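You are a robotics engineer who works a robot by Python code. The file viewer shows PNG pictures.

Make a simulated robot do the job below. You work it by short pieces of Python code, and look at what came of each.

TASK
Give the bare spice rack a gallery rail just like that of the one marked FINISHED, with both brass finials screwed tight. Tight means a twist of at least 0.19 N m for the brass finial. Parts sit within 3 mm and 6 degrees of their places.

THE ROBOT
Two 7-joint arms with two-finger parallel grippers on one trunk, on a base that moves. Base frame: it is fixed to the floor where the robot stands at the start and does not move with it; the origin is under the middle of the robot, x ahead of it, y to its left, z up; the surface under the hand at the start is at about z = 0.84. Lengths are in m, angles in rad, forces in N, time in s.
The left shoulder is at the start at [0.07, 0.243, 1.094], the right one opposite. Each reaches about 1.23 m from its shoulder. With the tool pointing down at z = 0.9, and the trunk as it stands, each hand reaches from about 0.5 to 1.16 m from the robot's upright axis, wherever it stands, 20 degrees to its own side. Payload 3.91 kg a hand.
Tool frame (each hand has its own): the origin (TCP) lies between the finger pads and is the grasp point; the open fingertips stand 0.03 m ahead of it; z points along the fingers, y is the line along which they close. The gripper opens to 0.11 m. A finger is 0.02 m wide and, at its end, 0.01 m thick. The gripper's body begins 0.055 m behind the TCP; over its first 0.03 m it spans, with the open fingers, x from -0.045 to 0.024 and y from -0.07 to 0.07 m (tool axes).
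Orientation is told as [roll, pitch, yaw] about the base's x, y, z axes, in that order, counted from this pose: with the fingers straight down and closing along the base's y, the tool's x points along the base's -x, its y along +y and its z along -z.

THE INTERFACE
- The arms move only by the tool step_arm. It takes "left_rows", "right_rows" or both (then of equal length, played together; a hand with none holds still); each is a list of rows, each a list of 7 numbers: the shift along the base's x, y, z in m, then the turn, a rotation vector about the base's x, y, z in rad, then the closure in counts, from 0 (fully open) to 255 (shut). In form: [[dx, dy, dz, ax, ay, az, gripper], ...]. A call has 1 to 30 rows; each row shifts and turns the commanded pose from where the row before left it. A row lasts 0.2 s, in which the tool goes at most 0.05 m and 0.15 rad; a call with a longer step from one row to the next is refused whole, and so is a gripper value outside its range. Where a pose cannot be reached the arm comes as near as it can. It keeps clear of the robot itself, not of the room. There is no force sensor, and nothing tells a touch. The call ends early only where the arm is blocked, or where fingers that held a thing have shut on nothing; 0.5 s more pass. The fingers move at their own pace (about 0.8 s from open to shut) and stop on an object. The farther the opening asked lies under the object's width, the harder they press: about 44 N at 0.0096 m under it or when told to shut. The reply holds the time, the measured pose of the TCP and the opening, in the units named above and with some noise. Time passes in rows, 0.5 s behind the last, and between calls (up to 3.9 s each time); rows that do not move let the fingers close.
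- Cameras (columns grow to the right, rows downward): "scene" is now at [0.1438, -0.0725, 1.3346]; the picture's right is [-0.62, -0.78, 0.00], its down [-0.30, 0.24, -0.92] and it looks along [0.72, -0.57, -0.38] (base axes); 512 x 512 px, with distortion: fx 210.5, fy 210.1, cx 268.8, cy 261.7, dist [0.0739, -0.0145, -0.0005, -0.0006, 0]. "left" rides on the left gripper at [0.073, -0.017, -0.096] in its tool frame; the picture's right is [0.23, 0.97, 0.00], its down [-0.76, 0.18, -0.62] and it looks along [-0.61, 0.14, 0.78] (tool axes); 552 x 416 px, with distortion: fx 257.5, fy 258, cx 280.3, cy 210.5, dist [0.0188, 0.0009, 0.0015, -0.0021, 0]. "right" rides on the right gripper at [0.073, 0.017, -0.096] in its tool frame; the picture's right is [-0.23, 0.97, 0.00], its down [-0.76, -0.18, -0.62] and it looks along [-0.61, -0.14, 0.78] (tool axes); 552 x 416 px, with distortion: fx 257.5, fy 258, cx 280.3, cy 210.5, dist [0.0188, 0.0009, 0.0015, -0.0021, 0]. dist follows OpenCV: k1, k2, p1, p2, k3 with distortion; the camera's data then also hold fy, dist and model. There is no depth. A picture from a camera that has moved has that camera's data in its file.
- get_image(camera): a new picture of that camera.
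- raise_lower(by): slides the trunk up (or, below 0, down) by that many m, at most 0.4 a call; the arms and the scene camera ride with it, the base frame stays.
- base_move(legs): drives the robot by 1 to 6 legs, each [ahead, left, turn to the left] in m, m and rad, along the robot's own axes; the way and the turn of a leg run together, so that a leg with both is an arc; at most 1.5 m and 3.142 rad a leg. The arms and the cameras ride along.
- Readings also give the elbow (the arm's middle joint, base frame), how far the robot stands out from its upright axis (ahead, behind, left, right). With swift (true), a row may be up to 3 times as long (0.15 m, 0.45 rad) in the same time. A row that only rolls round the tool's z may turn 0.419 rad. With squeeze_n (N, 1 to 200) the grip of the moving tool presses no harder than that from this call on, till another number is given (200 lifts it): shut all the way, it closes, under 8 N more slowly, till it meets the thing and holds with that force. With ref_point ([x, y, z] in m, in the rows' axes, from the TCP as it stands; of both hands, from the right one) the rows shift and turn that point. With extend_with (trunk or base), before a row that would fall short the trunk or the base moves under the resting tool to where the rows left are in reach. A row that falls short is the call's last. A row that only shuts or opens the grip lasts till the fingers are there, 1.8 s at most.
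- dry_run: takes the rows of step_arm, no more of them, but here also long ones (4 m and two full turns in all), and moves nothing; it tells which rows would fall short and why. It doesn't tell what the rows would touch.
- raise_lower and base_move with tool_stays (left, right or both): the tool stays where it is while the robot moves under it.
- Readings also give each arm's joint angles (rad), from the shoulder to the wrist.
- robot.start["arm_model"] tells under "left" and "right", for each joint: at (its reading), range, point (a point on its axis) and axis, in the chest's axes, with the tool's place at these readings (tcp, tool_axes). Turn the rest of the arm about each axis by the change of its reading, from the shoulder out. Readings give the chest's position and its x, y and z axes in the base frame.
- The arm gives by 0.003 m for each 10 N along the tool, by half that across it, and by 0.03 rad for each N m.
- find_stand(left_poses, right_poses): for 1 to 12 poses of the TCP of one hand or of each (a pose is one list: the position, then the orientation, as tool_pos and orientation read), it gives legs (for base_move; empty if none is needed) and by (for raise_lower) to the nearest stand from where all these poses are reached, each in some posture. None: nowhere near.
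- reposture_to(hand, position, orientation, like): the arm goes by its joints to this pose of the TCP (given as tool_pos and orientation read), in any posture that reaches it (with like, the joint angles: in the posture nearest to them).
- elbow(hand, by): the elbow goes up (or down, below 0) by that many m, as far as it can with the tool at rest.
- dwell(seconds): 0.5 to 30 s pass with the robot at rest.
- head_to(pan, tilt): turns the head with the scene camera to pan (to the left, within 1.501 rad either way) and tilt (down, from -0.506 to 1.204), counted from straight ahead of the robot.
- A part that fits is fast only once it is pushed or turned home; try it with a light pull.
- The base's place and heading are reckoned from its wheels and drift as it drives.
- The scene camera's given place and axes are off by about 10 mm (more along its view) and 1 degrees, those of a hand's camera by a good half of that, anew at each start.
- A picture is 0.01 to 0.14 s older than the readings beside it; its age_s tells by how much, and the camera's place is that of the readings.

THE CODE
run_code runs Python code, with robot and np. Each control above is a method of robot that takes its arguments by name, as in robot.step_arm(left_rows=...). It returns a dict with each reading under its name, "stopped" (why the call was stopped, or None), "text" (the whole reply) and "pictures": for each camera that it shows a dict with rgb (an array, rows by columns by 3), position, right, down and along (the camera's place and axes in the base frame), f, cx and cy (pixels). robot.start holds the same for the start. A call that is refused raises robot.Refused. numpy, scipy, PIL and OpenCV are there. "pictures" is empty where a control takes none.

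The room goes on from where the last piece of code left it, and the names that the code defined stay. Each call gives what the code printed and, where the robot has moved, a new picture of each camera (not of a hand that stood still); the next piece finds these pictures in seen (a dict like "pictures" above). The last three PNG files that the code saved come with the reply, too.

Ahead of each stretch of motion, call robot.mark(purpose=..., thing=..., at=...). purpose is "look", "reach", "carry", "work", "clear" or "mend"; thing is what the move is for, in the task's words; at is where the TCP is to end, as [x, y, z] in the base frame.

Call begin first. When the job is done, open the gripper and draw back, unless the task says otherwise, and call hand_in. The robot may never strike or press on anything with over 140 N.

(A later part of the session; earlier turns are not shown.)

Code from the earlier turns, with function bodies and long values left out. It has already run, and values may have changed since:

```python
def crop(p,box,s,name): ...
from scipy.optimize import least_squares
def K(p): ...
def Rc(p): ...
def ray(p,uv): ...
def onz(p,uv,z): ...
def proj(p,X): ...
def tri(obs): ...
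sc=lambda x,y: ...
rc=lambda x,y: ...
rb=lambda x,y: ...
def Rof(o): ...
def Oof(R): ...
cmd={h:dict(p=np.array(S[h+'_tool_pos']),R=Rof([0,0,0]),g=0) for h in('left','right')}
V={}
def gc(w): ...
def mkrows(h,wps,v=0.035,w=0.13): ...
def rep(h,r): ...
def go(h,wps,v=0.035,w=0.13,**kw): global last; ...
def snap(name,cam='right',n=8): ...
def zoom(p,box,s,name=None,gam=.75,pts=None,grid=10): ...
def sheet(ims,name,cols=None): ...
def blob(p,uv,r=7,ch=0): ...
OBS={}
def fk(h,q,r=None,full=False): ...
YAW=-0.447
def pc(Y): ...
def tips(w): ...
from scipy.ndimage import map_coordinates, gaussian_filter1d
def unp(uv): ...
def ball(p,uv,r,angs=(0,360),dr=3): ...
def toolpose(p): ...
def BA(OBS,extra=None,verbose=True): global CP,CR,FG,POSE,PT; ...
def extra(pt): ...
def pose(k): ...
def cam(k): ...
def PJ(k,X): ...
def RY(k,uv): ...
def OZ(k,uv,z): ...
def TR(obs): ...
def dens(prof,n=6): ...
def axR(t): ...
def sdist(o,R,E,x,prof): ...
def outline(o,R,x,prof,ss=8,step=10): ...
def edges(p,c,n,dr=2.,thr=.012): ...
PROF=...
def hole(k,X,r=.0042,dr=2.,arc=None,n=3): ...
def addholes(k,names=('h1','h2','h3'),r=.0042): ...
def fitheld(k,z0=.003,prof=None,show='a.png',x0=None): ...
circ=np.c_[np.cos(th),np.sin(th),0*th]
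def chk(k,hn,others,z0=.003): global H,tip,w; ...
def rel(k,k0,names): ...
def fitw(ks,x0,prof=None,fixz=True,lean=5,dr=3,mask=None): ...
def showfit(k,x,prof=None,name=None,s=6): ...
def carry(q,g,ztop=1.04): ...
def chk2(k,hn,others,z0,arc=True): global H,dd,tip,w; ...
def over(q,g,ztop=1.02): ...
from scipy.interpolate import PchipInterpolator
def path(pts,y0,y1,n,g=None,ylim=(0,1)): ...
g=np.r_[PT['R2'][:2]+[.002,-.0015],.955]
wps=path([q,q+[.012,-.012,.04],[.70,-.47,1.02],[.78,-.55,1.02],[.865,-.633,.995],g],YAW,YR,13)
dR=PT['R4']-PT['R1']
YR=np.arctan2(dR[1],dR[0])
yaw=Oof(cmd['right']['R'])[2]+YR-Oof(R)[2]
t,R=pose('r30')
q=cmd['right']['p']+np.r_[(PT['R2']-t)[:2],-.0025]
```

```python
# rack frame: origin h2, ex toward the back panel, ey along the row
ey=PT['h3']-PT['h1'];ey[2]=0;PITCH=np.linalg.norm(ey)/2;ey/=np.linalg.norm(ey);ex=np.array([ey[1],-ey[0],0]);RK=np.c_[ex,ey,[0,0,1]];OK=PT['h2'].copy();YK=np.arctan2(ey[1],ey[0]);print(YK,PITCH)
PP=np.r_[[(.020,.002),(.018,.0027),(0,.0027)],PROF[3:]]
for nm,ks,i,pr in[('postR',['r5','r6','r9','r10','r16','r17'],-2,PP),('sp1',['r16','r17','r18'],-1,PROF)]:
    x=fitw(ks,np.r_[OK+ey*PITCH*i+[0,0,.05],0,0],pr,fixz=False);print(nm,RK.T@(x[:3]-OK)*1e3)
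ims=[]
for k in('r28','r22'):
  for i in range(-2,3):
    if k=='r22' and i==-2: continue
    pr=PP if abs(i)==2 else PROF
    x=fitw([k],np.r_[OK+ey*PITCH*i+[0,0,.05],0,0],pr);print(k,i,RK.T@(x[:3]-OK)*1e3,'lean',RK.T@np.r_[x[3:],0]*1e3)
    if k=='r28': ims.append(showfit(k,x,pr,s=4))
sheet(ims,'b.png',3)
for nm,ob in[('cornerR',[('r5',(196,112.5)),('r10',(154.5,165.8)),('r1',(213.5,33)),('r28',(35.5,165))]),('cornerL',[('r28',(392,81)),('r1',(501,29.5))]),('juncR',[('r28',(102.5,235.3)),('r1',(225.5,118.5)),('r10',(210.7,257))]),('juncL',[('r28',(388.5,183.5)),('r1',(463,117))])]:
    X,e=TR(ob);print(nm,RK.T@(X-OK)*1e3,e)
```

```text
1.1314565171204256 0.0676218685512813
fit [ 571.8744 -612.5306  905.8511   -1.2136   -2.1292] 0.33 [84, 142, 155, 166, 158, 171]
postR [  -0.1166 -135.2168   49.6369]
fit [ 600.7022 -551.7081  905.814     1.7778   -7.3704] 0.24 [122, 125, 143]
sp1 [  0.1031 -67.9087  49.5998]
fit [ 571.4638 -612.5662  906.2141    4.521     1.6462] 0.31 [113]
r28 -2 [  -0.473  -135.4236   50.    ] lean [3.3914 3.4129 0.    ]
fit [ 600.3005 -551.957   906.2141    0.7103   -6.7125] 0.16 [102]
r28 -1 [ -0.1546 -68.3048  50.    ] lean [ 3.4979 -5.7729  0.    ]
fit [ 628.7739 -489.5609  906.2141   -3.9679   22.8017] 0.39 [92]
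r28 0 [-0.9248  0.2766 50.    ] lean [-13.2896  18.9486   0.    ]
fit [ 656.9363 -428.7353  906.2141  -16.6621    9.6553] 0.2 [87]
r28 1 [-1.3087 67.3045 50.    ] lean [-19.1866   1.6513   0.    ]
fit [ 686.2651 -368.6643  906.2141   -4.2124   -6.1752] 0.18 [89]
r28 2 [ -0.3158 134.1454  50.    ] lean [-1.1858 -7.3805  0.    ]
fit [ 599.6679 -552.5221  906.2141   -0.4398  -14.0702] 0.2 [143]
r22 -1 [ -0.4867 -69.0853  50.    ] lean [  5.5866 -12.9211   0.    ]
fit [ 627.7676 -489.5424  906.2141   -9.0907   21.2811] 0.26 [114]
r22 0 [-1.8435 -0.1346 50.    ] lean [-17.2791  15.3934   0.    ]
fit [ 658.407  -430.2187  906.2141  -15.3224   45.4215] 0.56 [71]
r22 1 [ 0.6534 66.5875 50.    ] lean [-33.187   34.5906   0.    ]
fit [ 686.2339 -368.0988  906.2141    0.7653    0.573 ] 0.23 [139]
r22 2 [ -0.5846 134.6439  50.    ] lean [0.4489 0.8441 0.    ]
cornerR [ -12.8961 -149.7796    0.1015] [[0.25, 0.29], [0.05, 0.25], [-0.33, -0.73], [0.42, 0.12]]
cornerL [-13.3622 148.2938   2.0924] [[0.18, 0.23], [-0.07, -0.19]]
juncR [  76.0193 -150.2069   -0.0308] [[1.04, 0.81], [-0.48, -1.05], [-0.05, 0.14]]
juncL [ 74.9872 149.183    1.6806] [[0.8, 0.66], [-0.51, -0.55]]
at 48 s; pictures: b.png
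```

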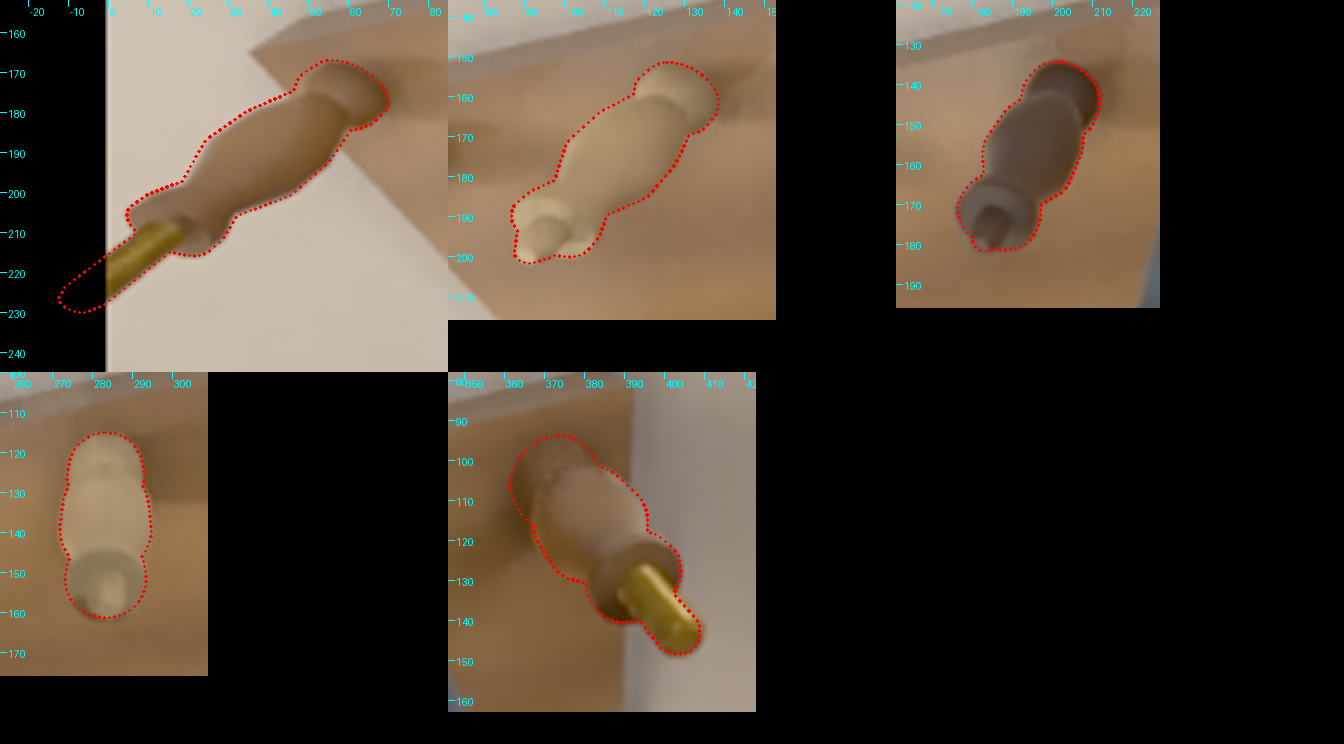

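```python
robot.mark(purpose='carry',thing='gallery rail',at=[0.6295,-0.490,0.9335])
q=cmd['right']['p'].copy();y0=Oof(cmd['right']['R'])[2];g=np.r_[OK[:2]+[.0018,-.0015],.959]
a=q+[0,0,.02]
wps=[(a,None,None,.01)]+path([a,a+[-.003,.002,.04],[.86,-.64,.995],[.78,-.588,1.018],[.68,-.524,1.018],[.638,-.496,1.0],g+[0,0,.018]],y0,YK-.002,10)+[(g,None,None,.009)]
r=go('right',wps)
snap('r32')
def rk(P): return OK+np.atleast_2d(P)*1e-3@RK.T
def seg(a,b,n=40): return np.linspace(a,b,n)
LN=[((-13,-149.5,0),(-13,149.5,0)),((76,-149.5,0),(76,149.5,0)),((-13,149.5,0),(76,149.5,0))]
zoom(V['r32'],(0,0,460,300),3,'a.png',grid=20,pts=PJ('r32',rk(np.concatenate([seg(*l,20) for l in LN]))))
```

```text
t 51.3 stop None pos [ 0.6308 -0.4877  0.9604] ori [-0.001, -0.001, 1.133] w 0.0171 | err mm [-0.5  4.   1.4] mrad [ 0.5 -1.3  3.5] q [-0.515, 1.943, 0.452, 2.051, 1.812, -1.337, -0.506]
at 51 s; pictures: scene, right, a.png
```

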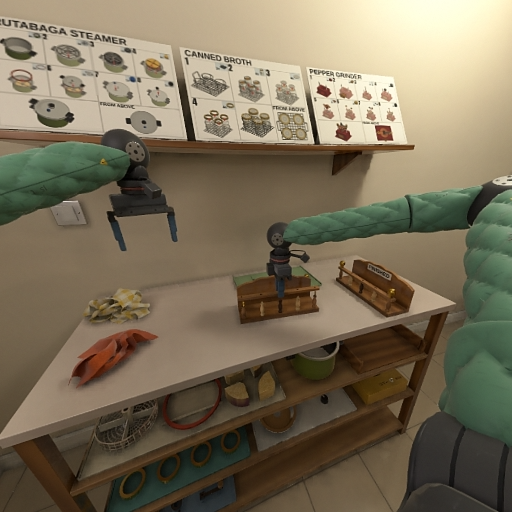

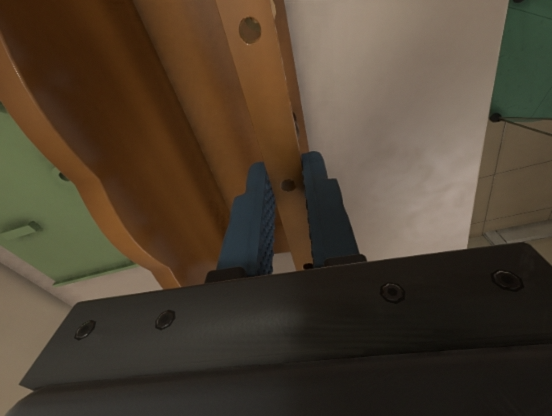

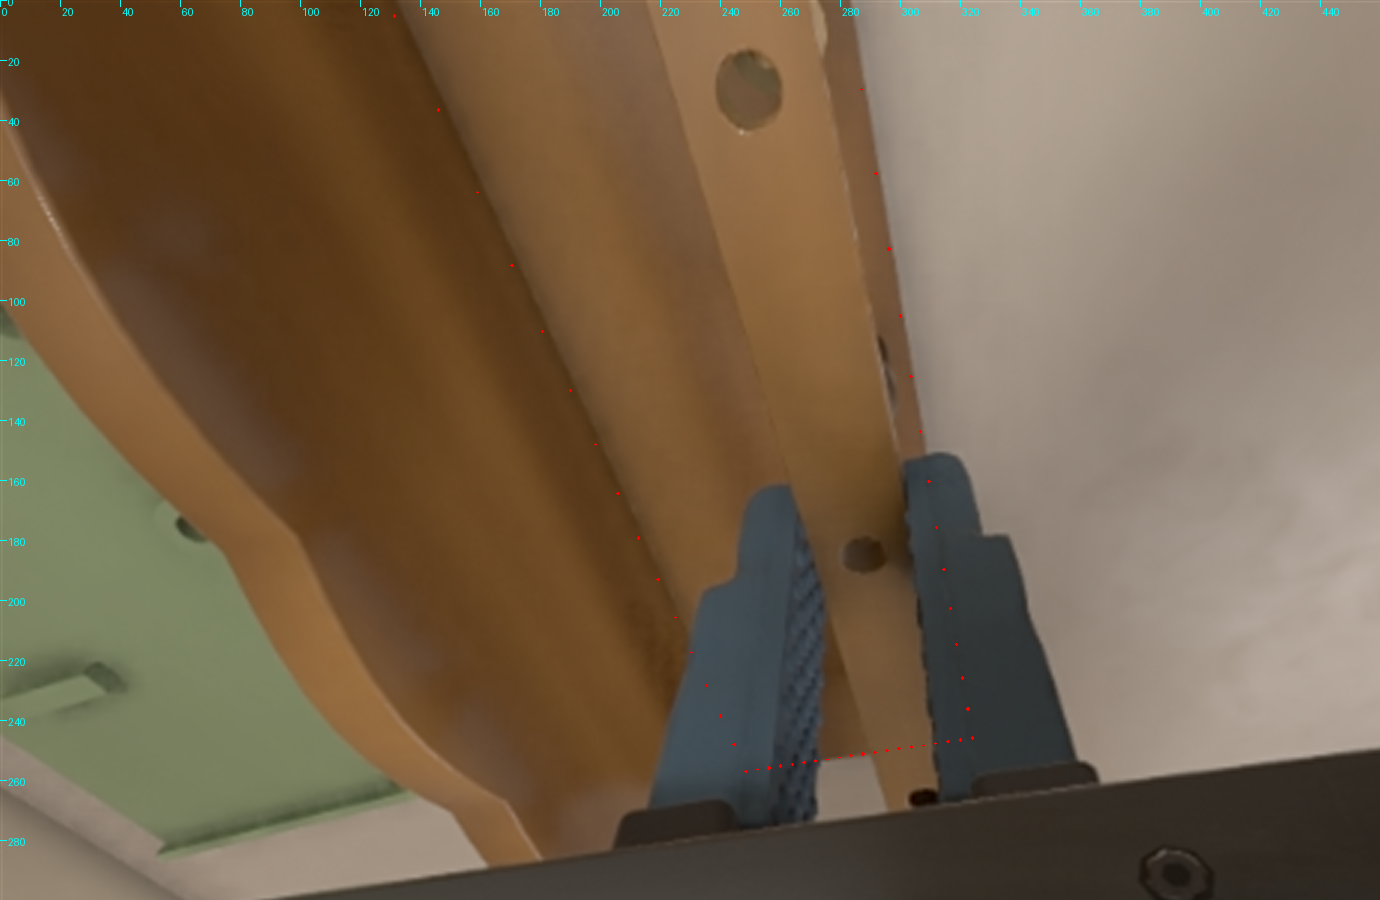

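```python
def lineedge(k,P,dr=3.,ch=0):
    c=PJ(k,P);t=np.gradient(c,axis=0);n=np.c_[t[:,1],-t[:,0]];n/=np.linalg.norm(n,axis=1)[:,None]
    s=np.arange(-dr-1,dr+1.01,.05);X=c[:,None]+s[None,:,None]*n[:,None]
    pr=map_coordinates(V[k]['f32']@np.array([.3,.59,.11],np.float32),[X[...,1],X[...,0]],order=3,mode='nearest')
    g=abs(gaussian_filter1d(pr,8,order=1,axis=1,mode='nearest'))[:,20:-20]
    ok=(c[:,0]>4)&(c[:,0]<547)&(c[:,1]>4)
    return X[np.arange(len(c)),g.argmax(1)+20][ok]
def inrack(k,E,z=0): return np.array([RK.T@(OZ(k,e,OK[2]+z*1e-3)-OK)*1e3 for e in E])
for k,ys in[('r1',(-130,120)),('r5',(-130,120)),('r32',(-70,20))]:
    for x in(-13,75):
        yy=ys if not(k=='r5' and x==75) else (0,130)
        yy=(-130,50) if (k=='r1' and x==75) else (-70,90) if (k=='r32' and x==75) else yy
        W=inrack(k,lineedge(k,rk(seg((x,yy[0],0),(x,yy[1],0))),2));print(k,x,np.polyfit(W[:,1],W[:,0],1),np.median(W[:,0]))
for k,y in[('r1',149.5),('r1',-149.5),('r5',-149.5),('r10',-149.5),('r16',-149.5),('r16',149.5),('r22',149.5),('r28',149.5)]:
    W=inrack(k,lineedge(k,rk(seg((35,y,0),(70,y,0))),2.5));print(k,y,np.median(W[:,1]))
W=inrack('r32',lineedge('r32',rk(seg((32,149.5,0),(45,149.5,0))),2.5));print(np.median(W[:,1]))
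# rail in the tool frame
k='r32';t,R=pose(k);zt=pose('r31')[0][2]-PT['R2'][2];print('zt',zt)
RH=[]
for uv in[(249.3,29.7),(287.8,184.8),(307.8,266)]:
    X,rr,E=hole(k,OZ(k,uv,t[2]-zt),.0038,dr=1.);RH.append(PJ(k,X)[0]);print(RH[-1],R.T@(X-t)*1e3,rr*2e3,RK.T@(X-OK)*1e3)
t1,R1=pose('r31')
for y,xs in[(-.009,(.074,.015)),(.009,(.074,.02)),(-.009,(-.02,-.068))]:
    E=lineedge('r31',t1+seg((xs[0],y,zt),(xs[1],y,zt))@R1.T,2.5);D=unp(E)@CR.T;W=CP+D*((zt-CP[2])/D[:,2:]);print(y,np.polyfit(W[:,0]*1e3,W[:,1]*1e3,1),W.mean(0)*1e3)
zoom(V['r32'],(225,0,295,55),14,'a.png',gam=.9,pts=PJ('r32',rk([(0,-67.7,58)]+1.5*circ)))
```

```text
r1 -13 [  0.0014 -13.1192] -13.042904597695362
r1 75 [-0.0008 74.6196] 74.65421598340203
r5 -13 [  0.003  -13.1914] -13.039680899930659
r5 75 [ 0.0006 74.9915] 75.00000000000031
r32 -13 [  0.0016 -13.7518] -13.808340118724404
r32 75 [ 0.0039 74.252 ] 74.19900303888176
r1 149.5 150.22288496665539
r1 -149.5 -150.3187787488441
r5 -149.5 -150.25334223252563
r10 -149.5 -150.17573216250423
r16 -149.5 -150.2482654863049
r16 149.5 150.10276304227844
r22 149.5 149.57470963610962
r28 149.5 149.41657152516365
149.84056344895657
zt 0.017075547613743414
[249.4934  30.1788] [67.6953  0.227  16.9007] 7.934894842297105 [ -0.0967 -64.9984  87.0601]
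[287.7717 185.1992] [-0.0872 -0.0067 17.0758] 7.57723827890297 [ 0.026   2.7847 87.0601]
[307.6001 265.7961] [-67.6295  -0.2138  17.2504] 6.634459885783089 [ 0.1224 70.3274 87.0601]
-0.009 [ 0.0023 -8.9624] [44.5068 -8.8622 17.0755]
0.009 [0.0012 9.5052] [46.2853  9.563  17.0755]
-0.009 [ 0.0002 -9.1095] [-44.0234  -9.1184  17.0755]
at 51 s; pictures: a.png
```

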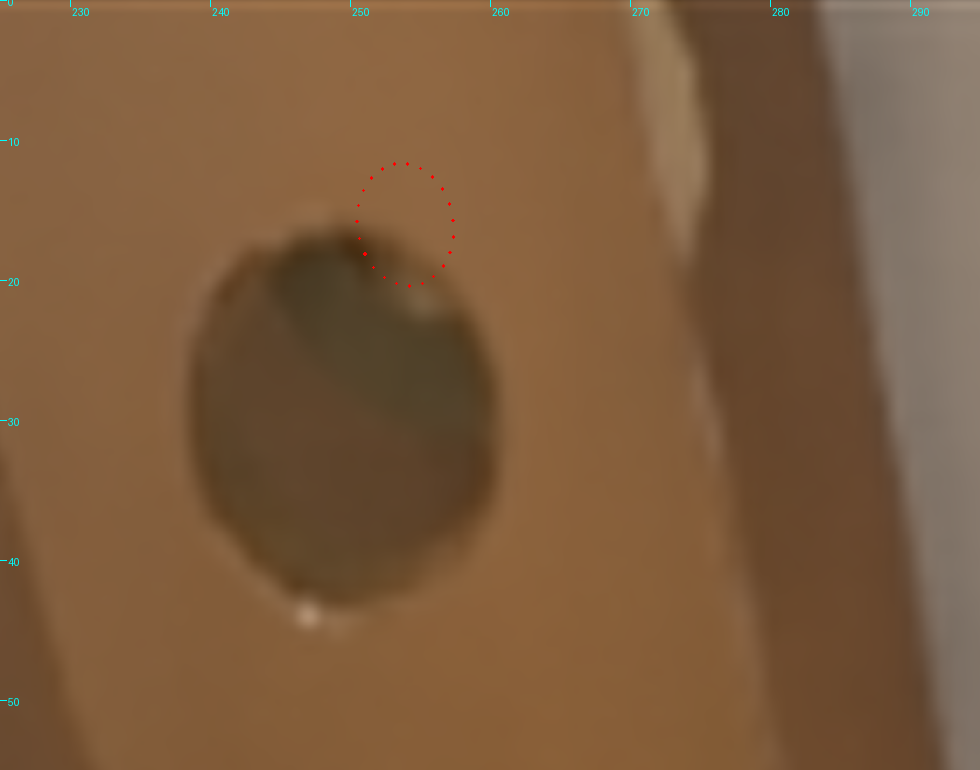

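```python
def railchk(k,img=True):
    global off
    snap(k);t,R=pose(k)
    A=[]
    for x,yy,x0,s0 in[(-13,(-68,15),-13.1,.002),(75,(-68,70),74.85,0)]:
        W=inrack(k,lineedge(k,rk(seg((x-.5,yy[0],0),(x-.5,yy[1],0))),2.5));f=np.polyfit(W[:,1],W[:,0],1);A.append([f[0]-s0,f[1]-x0])
    A=np.array(A);print('rack slope,x',A.ravel())
    Xs=[]
    for uv in RH[:2]:
        X,rr,E=hole(k,OZ(k,uv,t[2]-zt),.0038,dr=1.5);print('hole px shift',PJ(k,X)[0]-uv,round(rr*2e3,2),RK.T@(X-OK)*1e3);Xs.append(RK.T@(X-OK)*1e3)
    print('far hole',blob(V[k],RH[2]+[0,-1],4)[0])
    off=np.array([Xs[1][0]-A[:,1].mean(),(Xs[1][1]+Xs[0][1]+67.7)/2,Xs[1][2]]);print('off',off,'slope diff',(Xs[1][0]-Xs[0][0])/67.7-A[:,0].mean())
    if img: sheet([zoom(V[k],(225,0,295,55),10,gam=.8,pts=PJ(k,rk([(A[:,1].mean(),-67.9,58)]+1.5*circ))),zoom(V[k],(255,225,325,280),10,pts=PJ(k,rk(seg((0,149.8,0),(75,149.8,0),20))))],'a.png')
print(blob(V['r32'],RH[2]+[0,-1],4)[0])
q=cmd['right']['p']+RK@[-.00075,-.0026,0]
r=go('right',[(q+[0,0,-.003],None,None),(q+[0,0,-.0055],None,None)])
railchk('r33')
```

```text
[307.7171 266.029 ]
t 52.1 stop None pos [ 0.6274 -0.4904  0.9549] ori [-0.001, -0.001, 1.133] w 0.0171 | err mm [-2.1  3.3  1.4] mrad [ 0.5 -1.3  3.5] q [-0.511, 1.932, 0.443, 2.054, 1.801, -1.337, -0.506]
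rack slope,x [-0.0007 -0.7164  0.001  -0.5496]
hole px shift [-0.126   0.0814] 7.82 [ -1.1994 -68.5699  82.4138]
hole px shift [0.0822 0.2191] 7.42 [-1.1903 -0.6559 82.4138]
far hole [307.7229 266.0305]
off [-0.5573 -0.7629 82.4138] slope diff -6.42961205865158e-06
at 52 s; pictures: scene, right, a.png
```

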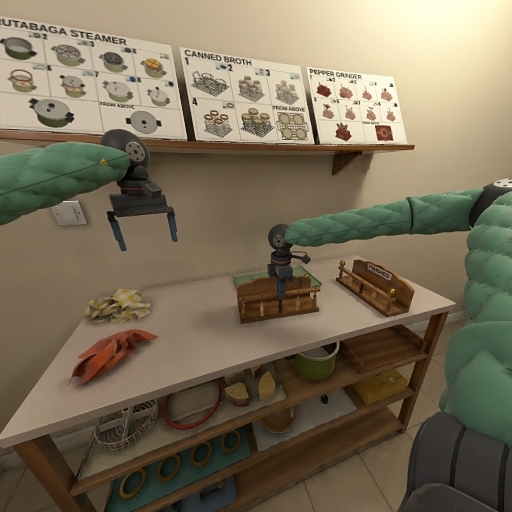

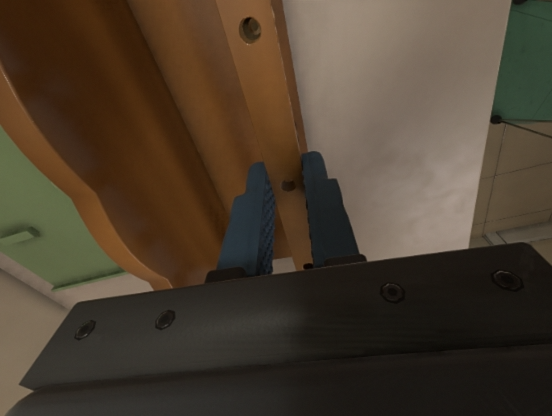

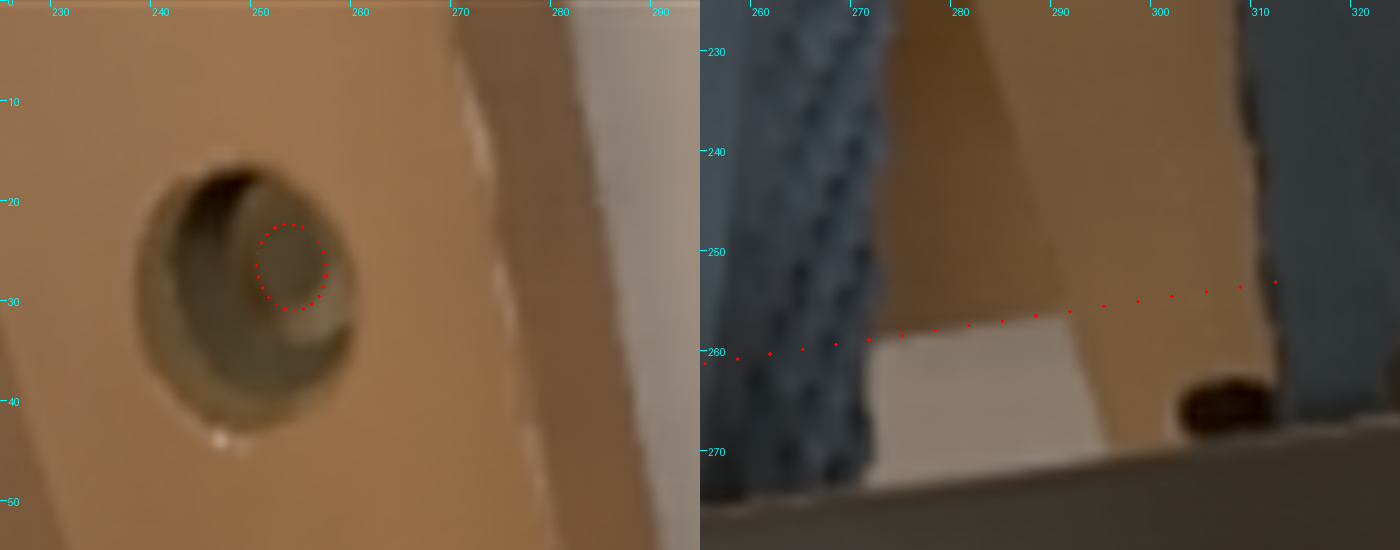

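```python
q=cmd['right']['p']+RK@[.0004,.0005,0]
r=go('right',[(q+[0,0,-.002],None,None),(q+[0,0,-.008],None,None,.003)])
railchk('r34')
```

```text
t 53.2 stop None pos [ 0.6278 -0.4917  0.9483] ori [-0.001, -0.002, 1.134] w 0.0171 | err mm [-2.3  1.8  2.8] mrad [ 1.4 -1.8  4.5] q [-0.522, 1.932, 0.438, 2.054, 1.792, -1.325, -0.508]
rack slope,x [-0.0023 -0.2173 -0.0003  0.2823]
hole px shift [-0.1758  0.1676] 7.75 [  0.0087 -69.7051  74.9382]
hole px shift [0.0759 0.3445] 7.39 [-0.0313 -1.7329 74.9382]
far hole [307.7325 266.0293]
off [-0.0638 -1.869  74.9382] slope diff 0.0007007698402896896
at 53 s; pictures: scene, right, a.png
```

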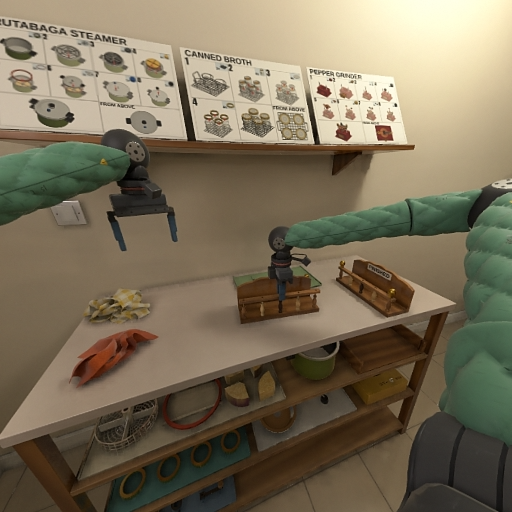

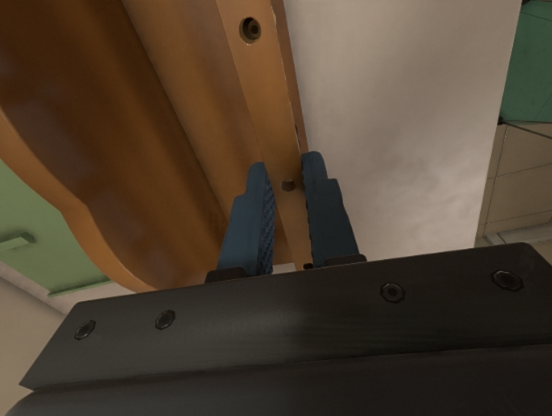

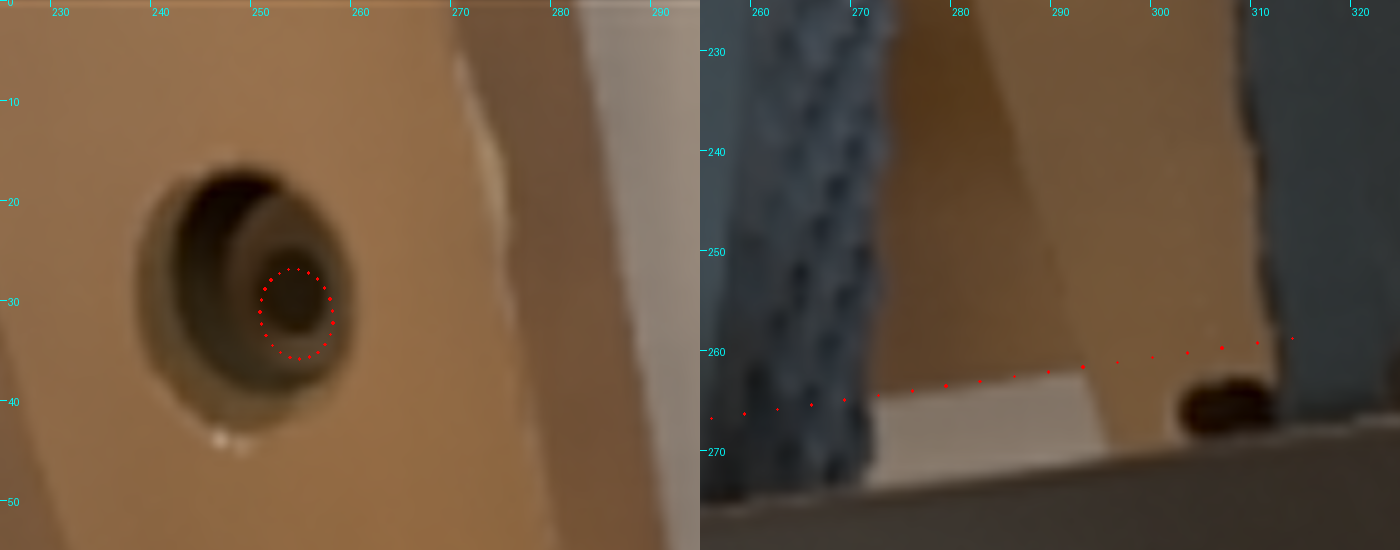

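```python
robot.mark(purpose='work',thing='gallery rail',at=[0.6295,-0.490,0.933])
q=cmd['right']['p']+RK@[-.0002,.0008,0]
r=go('right',[(q+[0,0,-.003],None,None),(q+[0,0,-.012],None,None,.003)])
railchk('r35')
if off[2]<64.8:
    r=go('right',[(q+[0,0,-.0185],None,None,.0025)]);railchk('r36')
snap('s1','scene');zoom(V['s1'],(225,255,420,330),7,'b.png')
```

```text
t 54.2 stop None pos [ 0.6282 -0.4905  0.9364] ori [-0.001, -0.001, 1.133] w 0.0171 | err mm [-2.   2.1  2.9] mrad [ 0.5 -1.3  3.5] q [-0.539, 1.937, 0.435, 2.056, 1.782, -1.304, -0.501]
rack slope,x [-0.0015 -0.3054 -0.0002 -0.032 ]
hole px shift [-0.3962  0.0769] 7.65 [ -0.1817 -68.1913  63.0865]
hole px shift [ 0.0837 -0.0864] 7.6 [-0.2772 -0.4451 63.0865]
far hole [307.6941 266.0182]
off [-0.1084 -0.4682 63.0865] slope diff -0.0005225667361552591
t 55.1 stop None pos [ 0.6302 -0.4898  0.9327] ori [-0.003, -0.001, 1.132] w 0.0171 | err mm [-0.   2.8  5.7] mrad [-0.4 -3.1  2.5] q [-0.545, 1.937, 0.431, 2.058, 1.775, -1.295, -0.499]
rack slope,x [-0.0015  0.5017  0.0015  0.4341]
hole px shift [-0.4149  0.081 ] 7.66 [  0.5287 -67.7552  59.1899]
hole px shift [ 0.126  -0.1179] 7.64 [ 0.4647 -0.0253 59.1899]
far hole [307.4511 266.6345]
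off [-0.0032 -0.0402 59.1899] slope diff -0.0009269322656117698
at 55 s; pictures: scene, right, a.png, b.png
```

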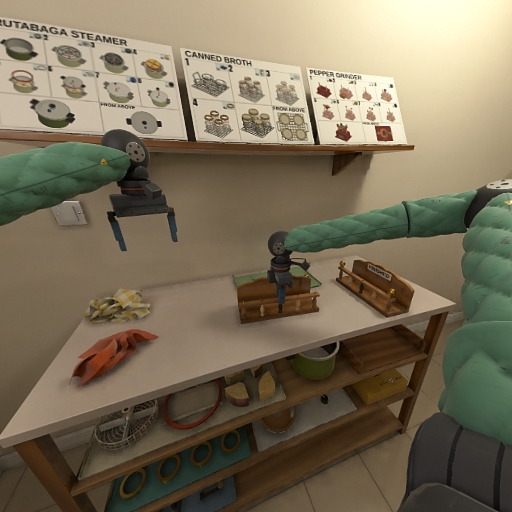

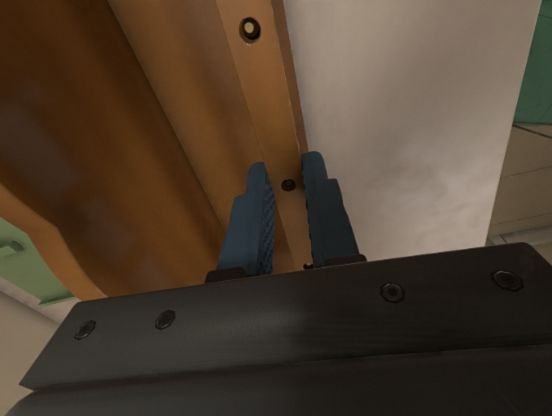

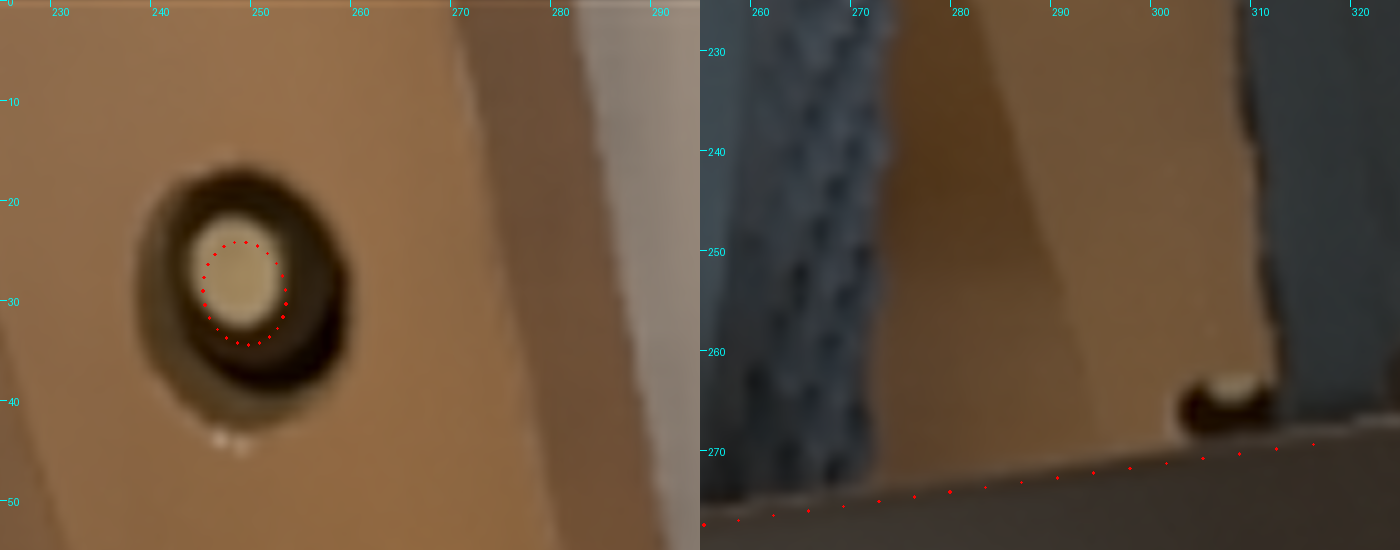

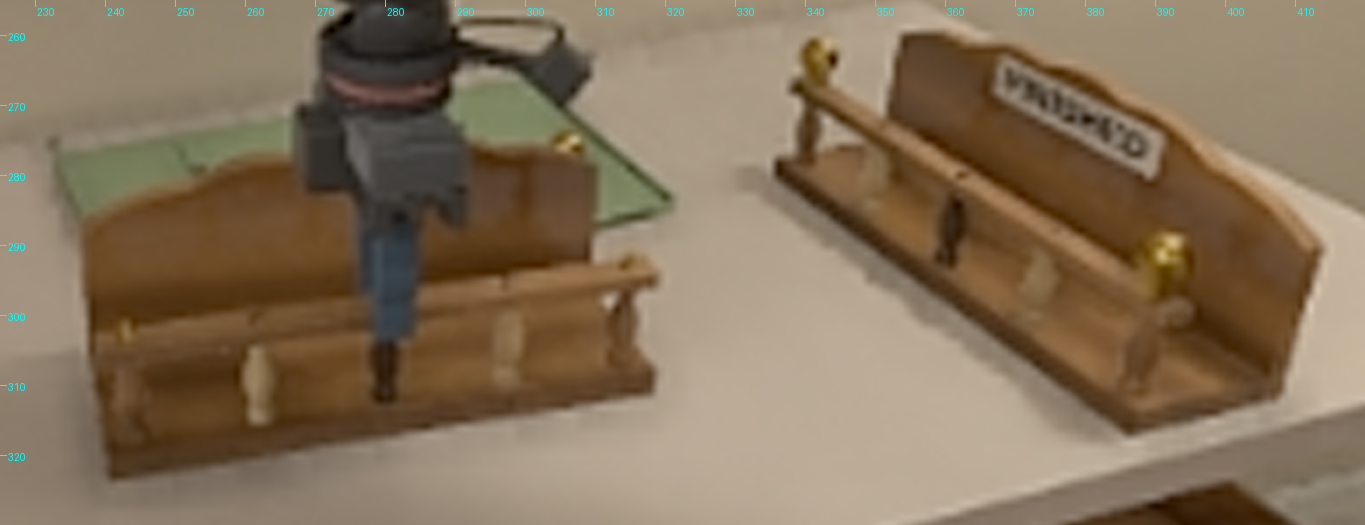

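```python
def fprof(rb,rn,h):
    a=np.linspace(0.05,np.pi-np.arcsin(rn/rb),16);return np.r_[np.c_[rb*np.cos(a),rb*np.sin(a)],[(-h,rn)]]
x=np.r_[.0127,.0075,.026];pairs=[(k,n) for k in('r3','r4','r20') for n in('f1','f2')]
C=np.array([PT[n][:2] for k,n in pairs])
for it in range(4):
    Es=[edges(V[k],*outline(*cam(k),np.r_[c,PT[n][2],0,0],fprof(*x)),dr=3 if it<2 else 1.5) for (k,n),c in zip(pairs,C)]
    o=least_squares(lambda y:np.concatenate([sdist(*cam(k),E,np.r_[c,PT[n][2],0,0],fprof(*y[:3])) for (k,n),E,c in zip(pairs,Es,y[3:].reshape(-1,2))]),np.r_[x,C.ravel()],loss='cauchy',f_scale=.4,x_scale=.001);x=o.x[:3];C=o.x[3:].reshape(-1,2)
print(x*1e3,C,PT['f2']);FP=fprof(*x)
sheet([showfit(k,np.r_[c,PT[n][2],0,0],FP,s=5) for (k,n),c in zip(pairs,C) if k!='r4'],'b.png',2)
robot.mark(purpose='clear',thing='gallery rail',at=[0.63,-0.49,0.975])
q=cmd['right']['p'].copy()
r=go('right',[(None,None,gc(.044)),(q+[0,0,.015],None,None),(q+[0,0,.048],None,None,.04)])
snap('r37')
robot.mark(purpose='reach',thing='brass finial',at=[0.7634,-0.7011,0.891])
q=cmd['right']['p'].copy();g=np.r_[PT['f2'][:2]+[.002,-.002],.889];y0=Oof(cmd['right']['R'])[2]
wps=path([q,q+[.008,-.012,.028],[.665,-.545,1.017],[.72,-.632,1.01],[.755,-.688,.965],g+[0,0,.035]],y0,2.4,9)+[(g+[0,0,.01],None,None,.025),(g,None,None,.005)]
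r=go('right',wps,w=.149)
snap('r38');x=fitw(['r38'],np.r_[PT['f2'],0,0],FP,lean=0,dr=5);t,R=pose('r38');print(t,(x[:3]-t)*1e3);showfit('r38',x,FP,'a.png')
```

```text
[12.1896  7.1576 24.2976] [[ 0.744  -0.7569]
 [ 0.7633 -0.701 ]
 [ 0.7442 -0.7561]
 [ 0.7636 -0.7006]
 [ 0.7444 -0.756 ]
 [ 0.7638 -0.6996]] [ 0.7634 -0.7009  0.8709]
t 56.8 stop None pos [ 0.6277 -0.49    0.9753] ori [-0.001, -0.001, 1.132] w 0.0441 | err mm [-2.5  2.6  0.3] mrad [ 0.5 -1.3  2.5] q [-0.478, 1.937, 0.443, 2.051, 1.824, -1.363, -0.513]
t 59.4 stop None pos [ 0.7619 -0.7015  0.8899] ori [-0.002, 0.001, 2.403] w 0.0441 | err mm [-3.5  1.4  0.9] mrad [ 0.8 -2.1  3. ] q [-0.855, 1.991, 0.564, 1.478, 1.881, -1.264, -2.262]
fit [ 764.553  -701.5008  870.8727    0.        0.    ] 0.29 [109]
[ 0.7625 -0.702   0.8898] [  2.0814   0.538  -18.964 ]
at 59 s; pictures: scene, right, b.png, a.png
```

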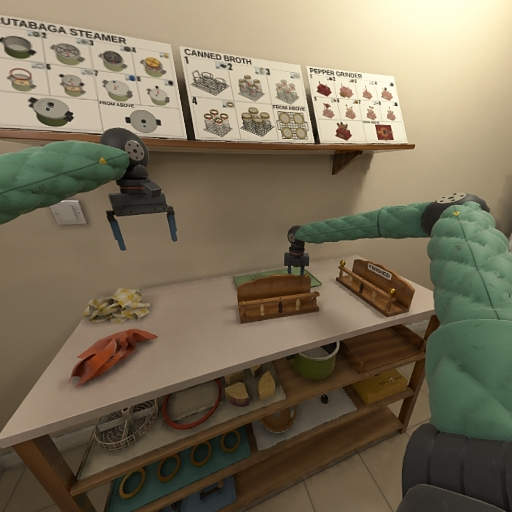

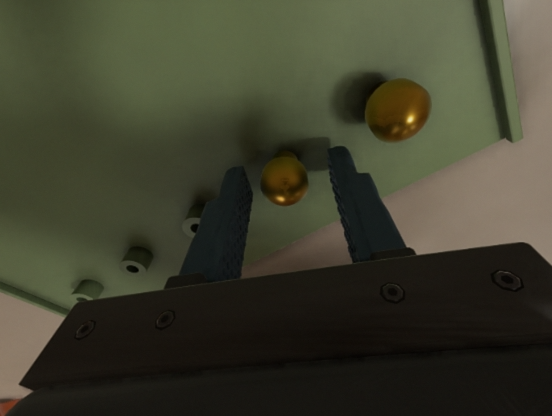

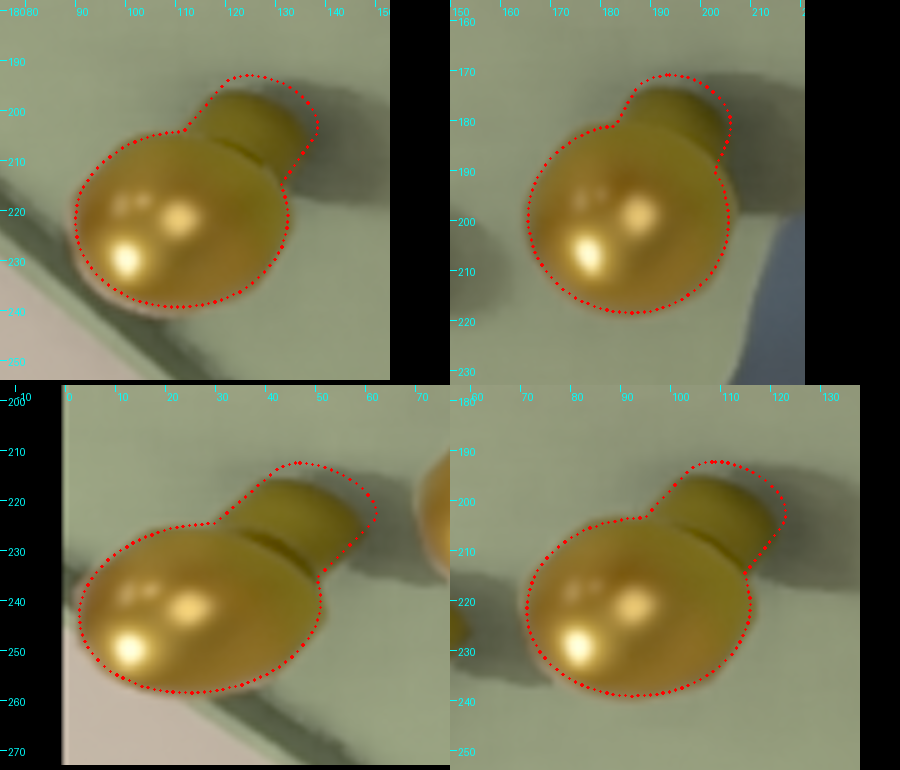

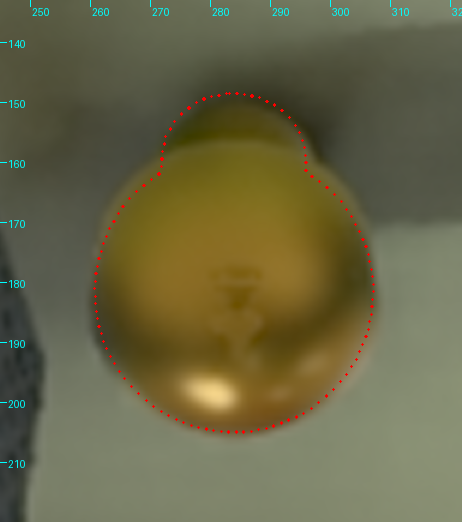

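```python
def ball2(k,X,rb=.0125,arc=(-45,225),dr=3.,camera=None):
    o,R=camera or cam(k);d=R.T@(X-o);al=np.arcsin(rb/np.linalg.norm(d));d/=np.linalg.norm(d);a=V[k]['f32']
    for it in range(3):
        e1=np.cross([0,1,0],d);e1/=np.linalg.norm(e1);e2=np.cross(d,e1);th=np.radians(np.arange(*arc,4))
        c=pc(np.cos(al)*d+np.sin(al)*(np.outer(np.cos(th),e1)+np.outer(np.sin(th),e2)));n=c-pc(d);n/=np.linalg.norm(n,axis=1)[:,None]
        dd=dr if it==0 else 1.5;s=np.arange(-dd-1,dd+1.01,.1);P=c[:,None]+s[None,:,None]*n[:,None]
        pr=np.array([map_coordinates(a[...,j],[P[...,1],P[...,0]],order=1,mode='nearest') for j in range(3)])
        g=np.linalg.norm(gaussian_filter1d(pr,5,order=1,axis=2,mode='nearest'),axis=0)[:,10:-10];E=P[np.arange(len(c)),g.argmax(1)+10];D=unp(E)
        f=lambda x:(np.arccos(D@((d+x[0]*e1+x[1]*e2)/np.linalg.norm(d+x[0]*e1+x[1]*e2)))-x[2])*257
        s=least_squares(f,[0,0,al],loss='cauchy',f_scale=.3,x_scale=.004);d=d+s.x[0]*e1+s.x[1]*e2;d/=np.linalg.norm(d);al=s.x[2]
    return pc(d)[0],al,E
for k in('r3','r4','r20','r38'):
    for n in('f1','f2'):
        c,al,E=ball2(k,PT[n],arc=(-120,150) if (k,n)==('r38','f1') else (-45,225) if k=='r38' else (-15,250));OBS[k,n]=c;print(k,n,c,np.sin(al)*np.linalg.norm(cam(k)[0]-PT[n])*1e3)
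BA(OBS,extra,False);t,R=pose('r38');print(PT['f1'],PT['f2'],(PT['f2']-t)*1e3)
FP=fprof(.0125,.0067,.022)
q=cmd['right']['p']+np.r_[(PT['f2']-t)[:2],0]
r=go('right',[(q,None,gc(.036)),(None,None,255)],squeeze_n=20)
snap('r39');t,R=pose('r39');c,al,E=ball2('r39',t+R@[0,0,.019]);zf=t[2]-PT['f2'][2];D=CR@unp([c])[0];BT=CP+D*(zf-CP[2])/D[2];print(c,al,'ball in tool',BT*1e3,np.sin(al)*np.linalg.norm(BT-CP))
showfit('r39',np.r_[t+R@BT,0,0],FP,'a.png',9)
```

```text
r3 f1 [111.2427 223.1371] 12.544398906831056
r3 f2 [186.3401 199.7153] 12.666772425911056
r4 f1 [109.2688 218.0423] 12.511571454128756
r4 f2 [185.2597 194.0309] 12.556850846212718
r20 f1 [ 28.0032 241.7275] 12.679990632176613
r20 f2 [ 94.4952 221.3273] 12.710092697705587
r38 f1 [395.753  111.3448] 12.77143846865093
r38 f2 [283.5573 181.4955] 12.665765800980997
cost 32.76741873372246 n 117 mount [  0.3448  -3.1356   0.6529 -13.4374  -2.3024  -9.922   -0.4502   1.0338  -0.0403] sd [0.3107 0.228  1.0557 1.5516 1.3678 1.2213 0.086  0.1326 0.9804]
[ 0.7448 -0.7585  0.8699] [ 0.764  -0.7011  0.87  ] [  2.1074   0.7426 -19.6597]
t 61.3 stop None pos [ 0.7655 -0.7013  0.8891] ori [0.002, -0.001, 2.401] w 0.0243 | err mm [-2.   0.8  0.1] mrad [-0.8  2.1  1. ] q [-0.859, 1.998, 0.564, 1.475, 1.881, -1.264, -2.262]
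[287.3554 182.4008] 0.09173028249079172 ball in tool [ 0.0227 -0.1475 19.6114] 0.012535769330551932
at 61 s; pictures: scene, right, a.png
```

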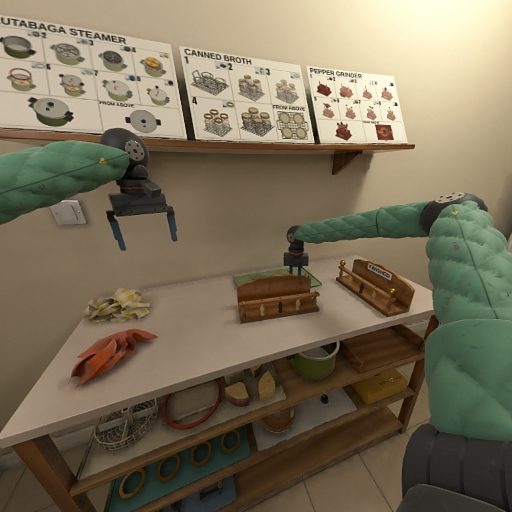

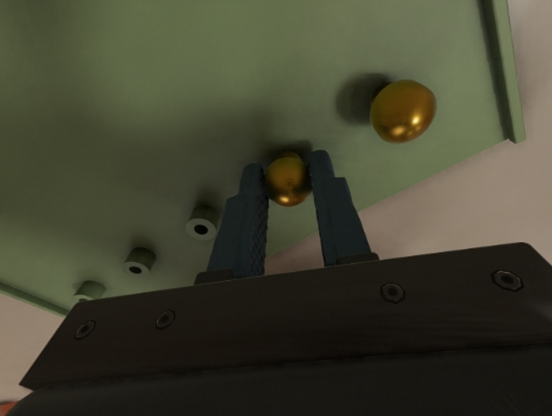

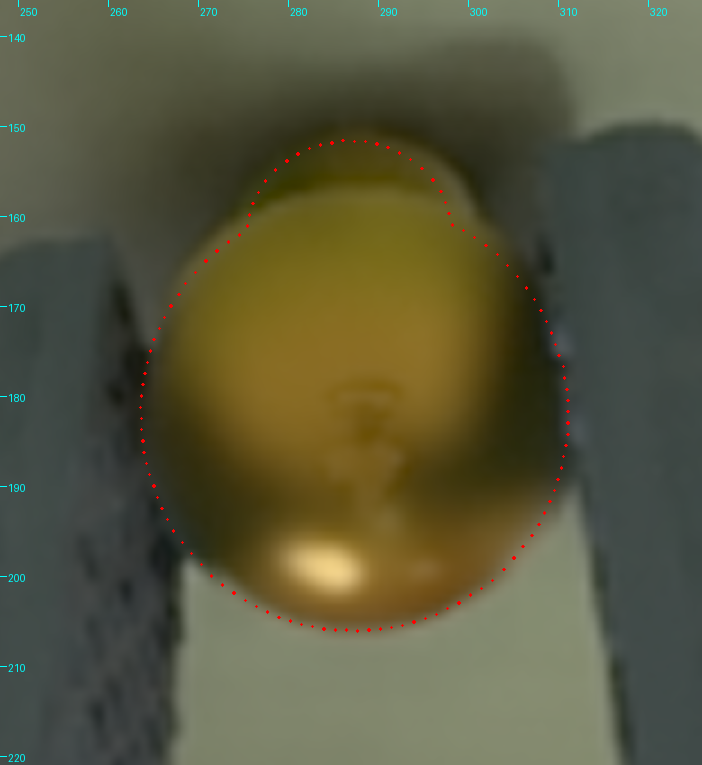

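```python
OK=PT['h2'].copy();print(OK)
SL=rk((0,135.2,70))[0];SR=rk((0,-135.3,70))[0]
robot.mark(purpose='carry',thing='brass finial',at=[float(SL[0]),float(SL[1]),0.964])
q=cmd['right']['p'].copy();g=np.r_[SL[:2]+[.002,-.002],.979];a=q+[0,0,.02]
wps=[(a,None,None,.01)]+path([a,a+[-.002,.008,.045],[.752,-.645,1.01],[.73,-.55,1.03],[.705,-.44,1.03],[.692,-.383,1.018],g+[0,0,.012]],2.4,3.48,11)+[(g,None,None,.006)]
print(robot.dry_run(right_rows=mkrows('right',wps,w=.149)[0])['text'])
r=go('right',wps,w=.149);print([l for l in r['text'].split('\n') if 'allow' in l])
snap('r40')
def railpts(): return rk(np.r_[seg((-9,-148,59.5),(-9,148,59.5),60),seg((9,-148,59.5),(9,148,59.5),60),seg((-9,148,59.5),(9,148,59.5),5),seg((-9,-148,59.5),(9,-148,59.5),5),[(0,i*67.7,59.5) for i in(-1,0,1)]])
zoom(V['r40'],(150,0,552,260),3.4,'b.png',grid=20,pts=PJ('r40',railpts()))
zoom(V['r40'],(250,115,330,215),10,'a.png',pts=np.r_[PJ('r40',SL+.002*circ),PJ('r40',SL-[0,0,.0105]+.0038*circ)])
```

```text
[ 0.6298 -0.4904  0.8557]
every row is in reach
t 64.8 stop None pos [ 0.6878 -0.3675  0.9805] ori [-0.003, 0.001, -2.801] w 0.0242 | err mm [-1.5  2.5  1.5] mrad [3.2 0.1 2.2] q [-0.775, 2.143, 0.74, 2.004, 1.885, -1.297, -2.691]
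["right joints allow a turn about the tool's z of: [5.934, -0.349]"]
at 65 s; pictures: scene, right, b.png, a.png
```

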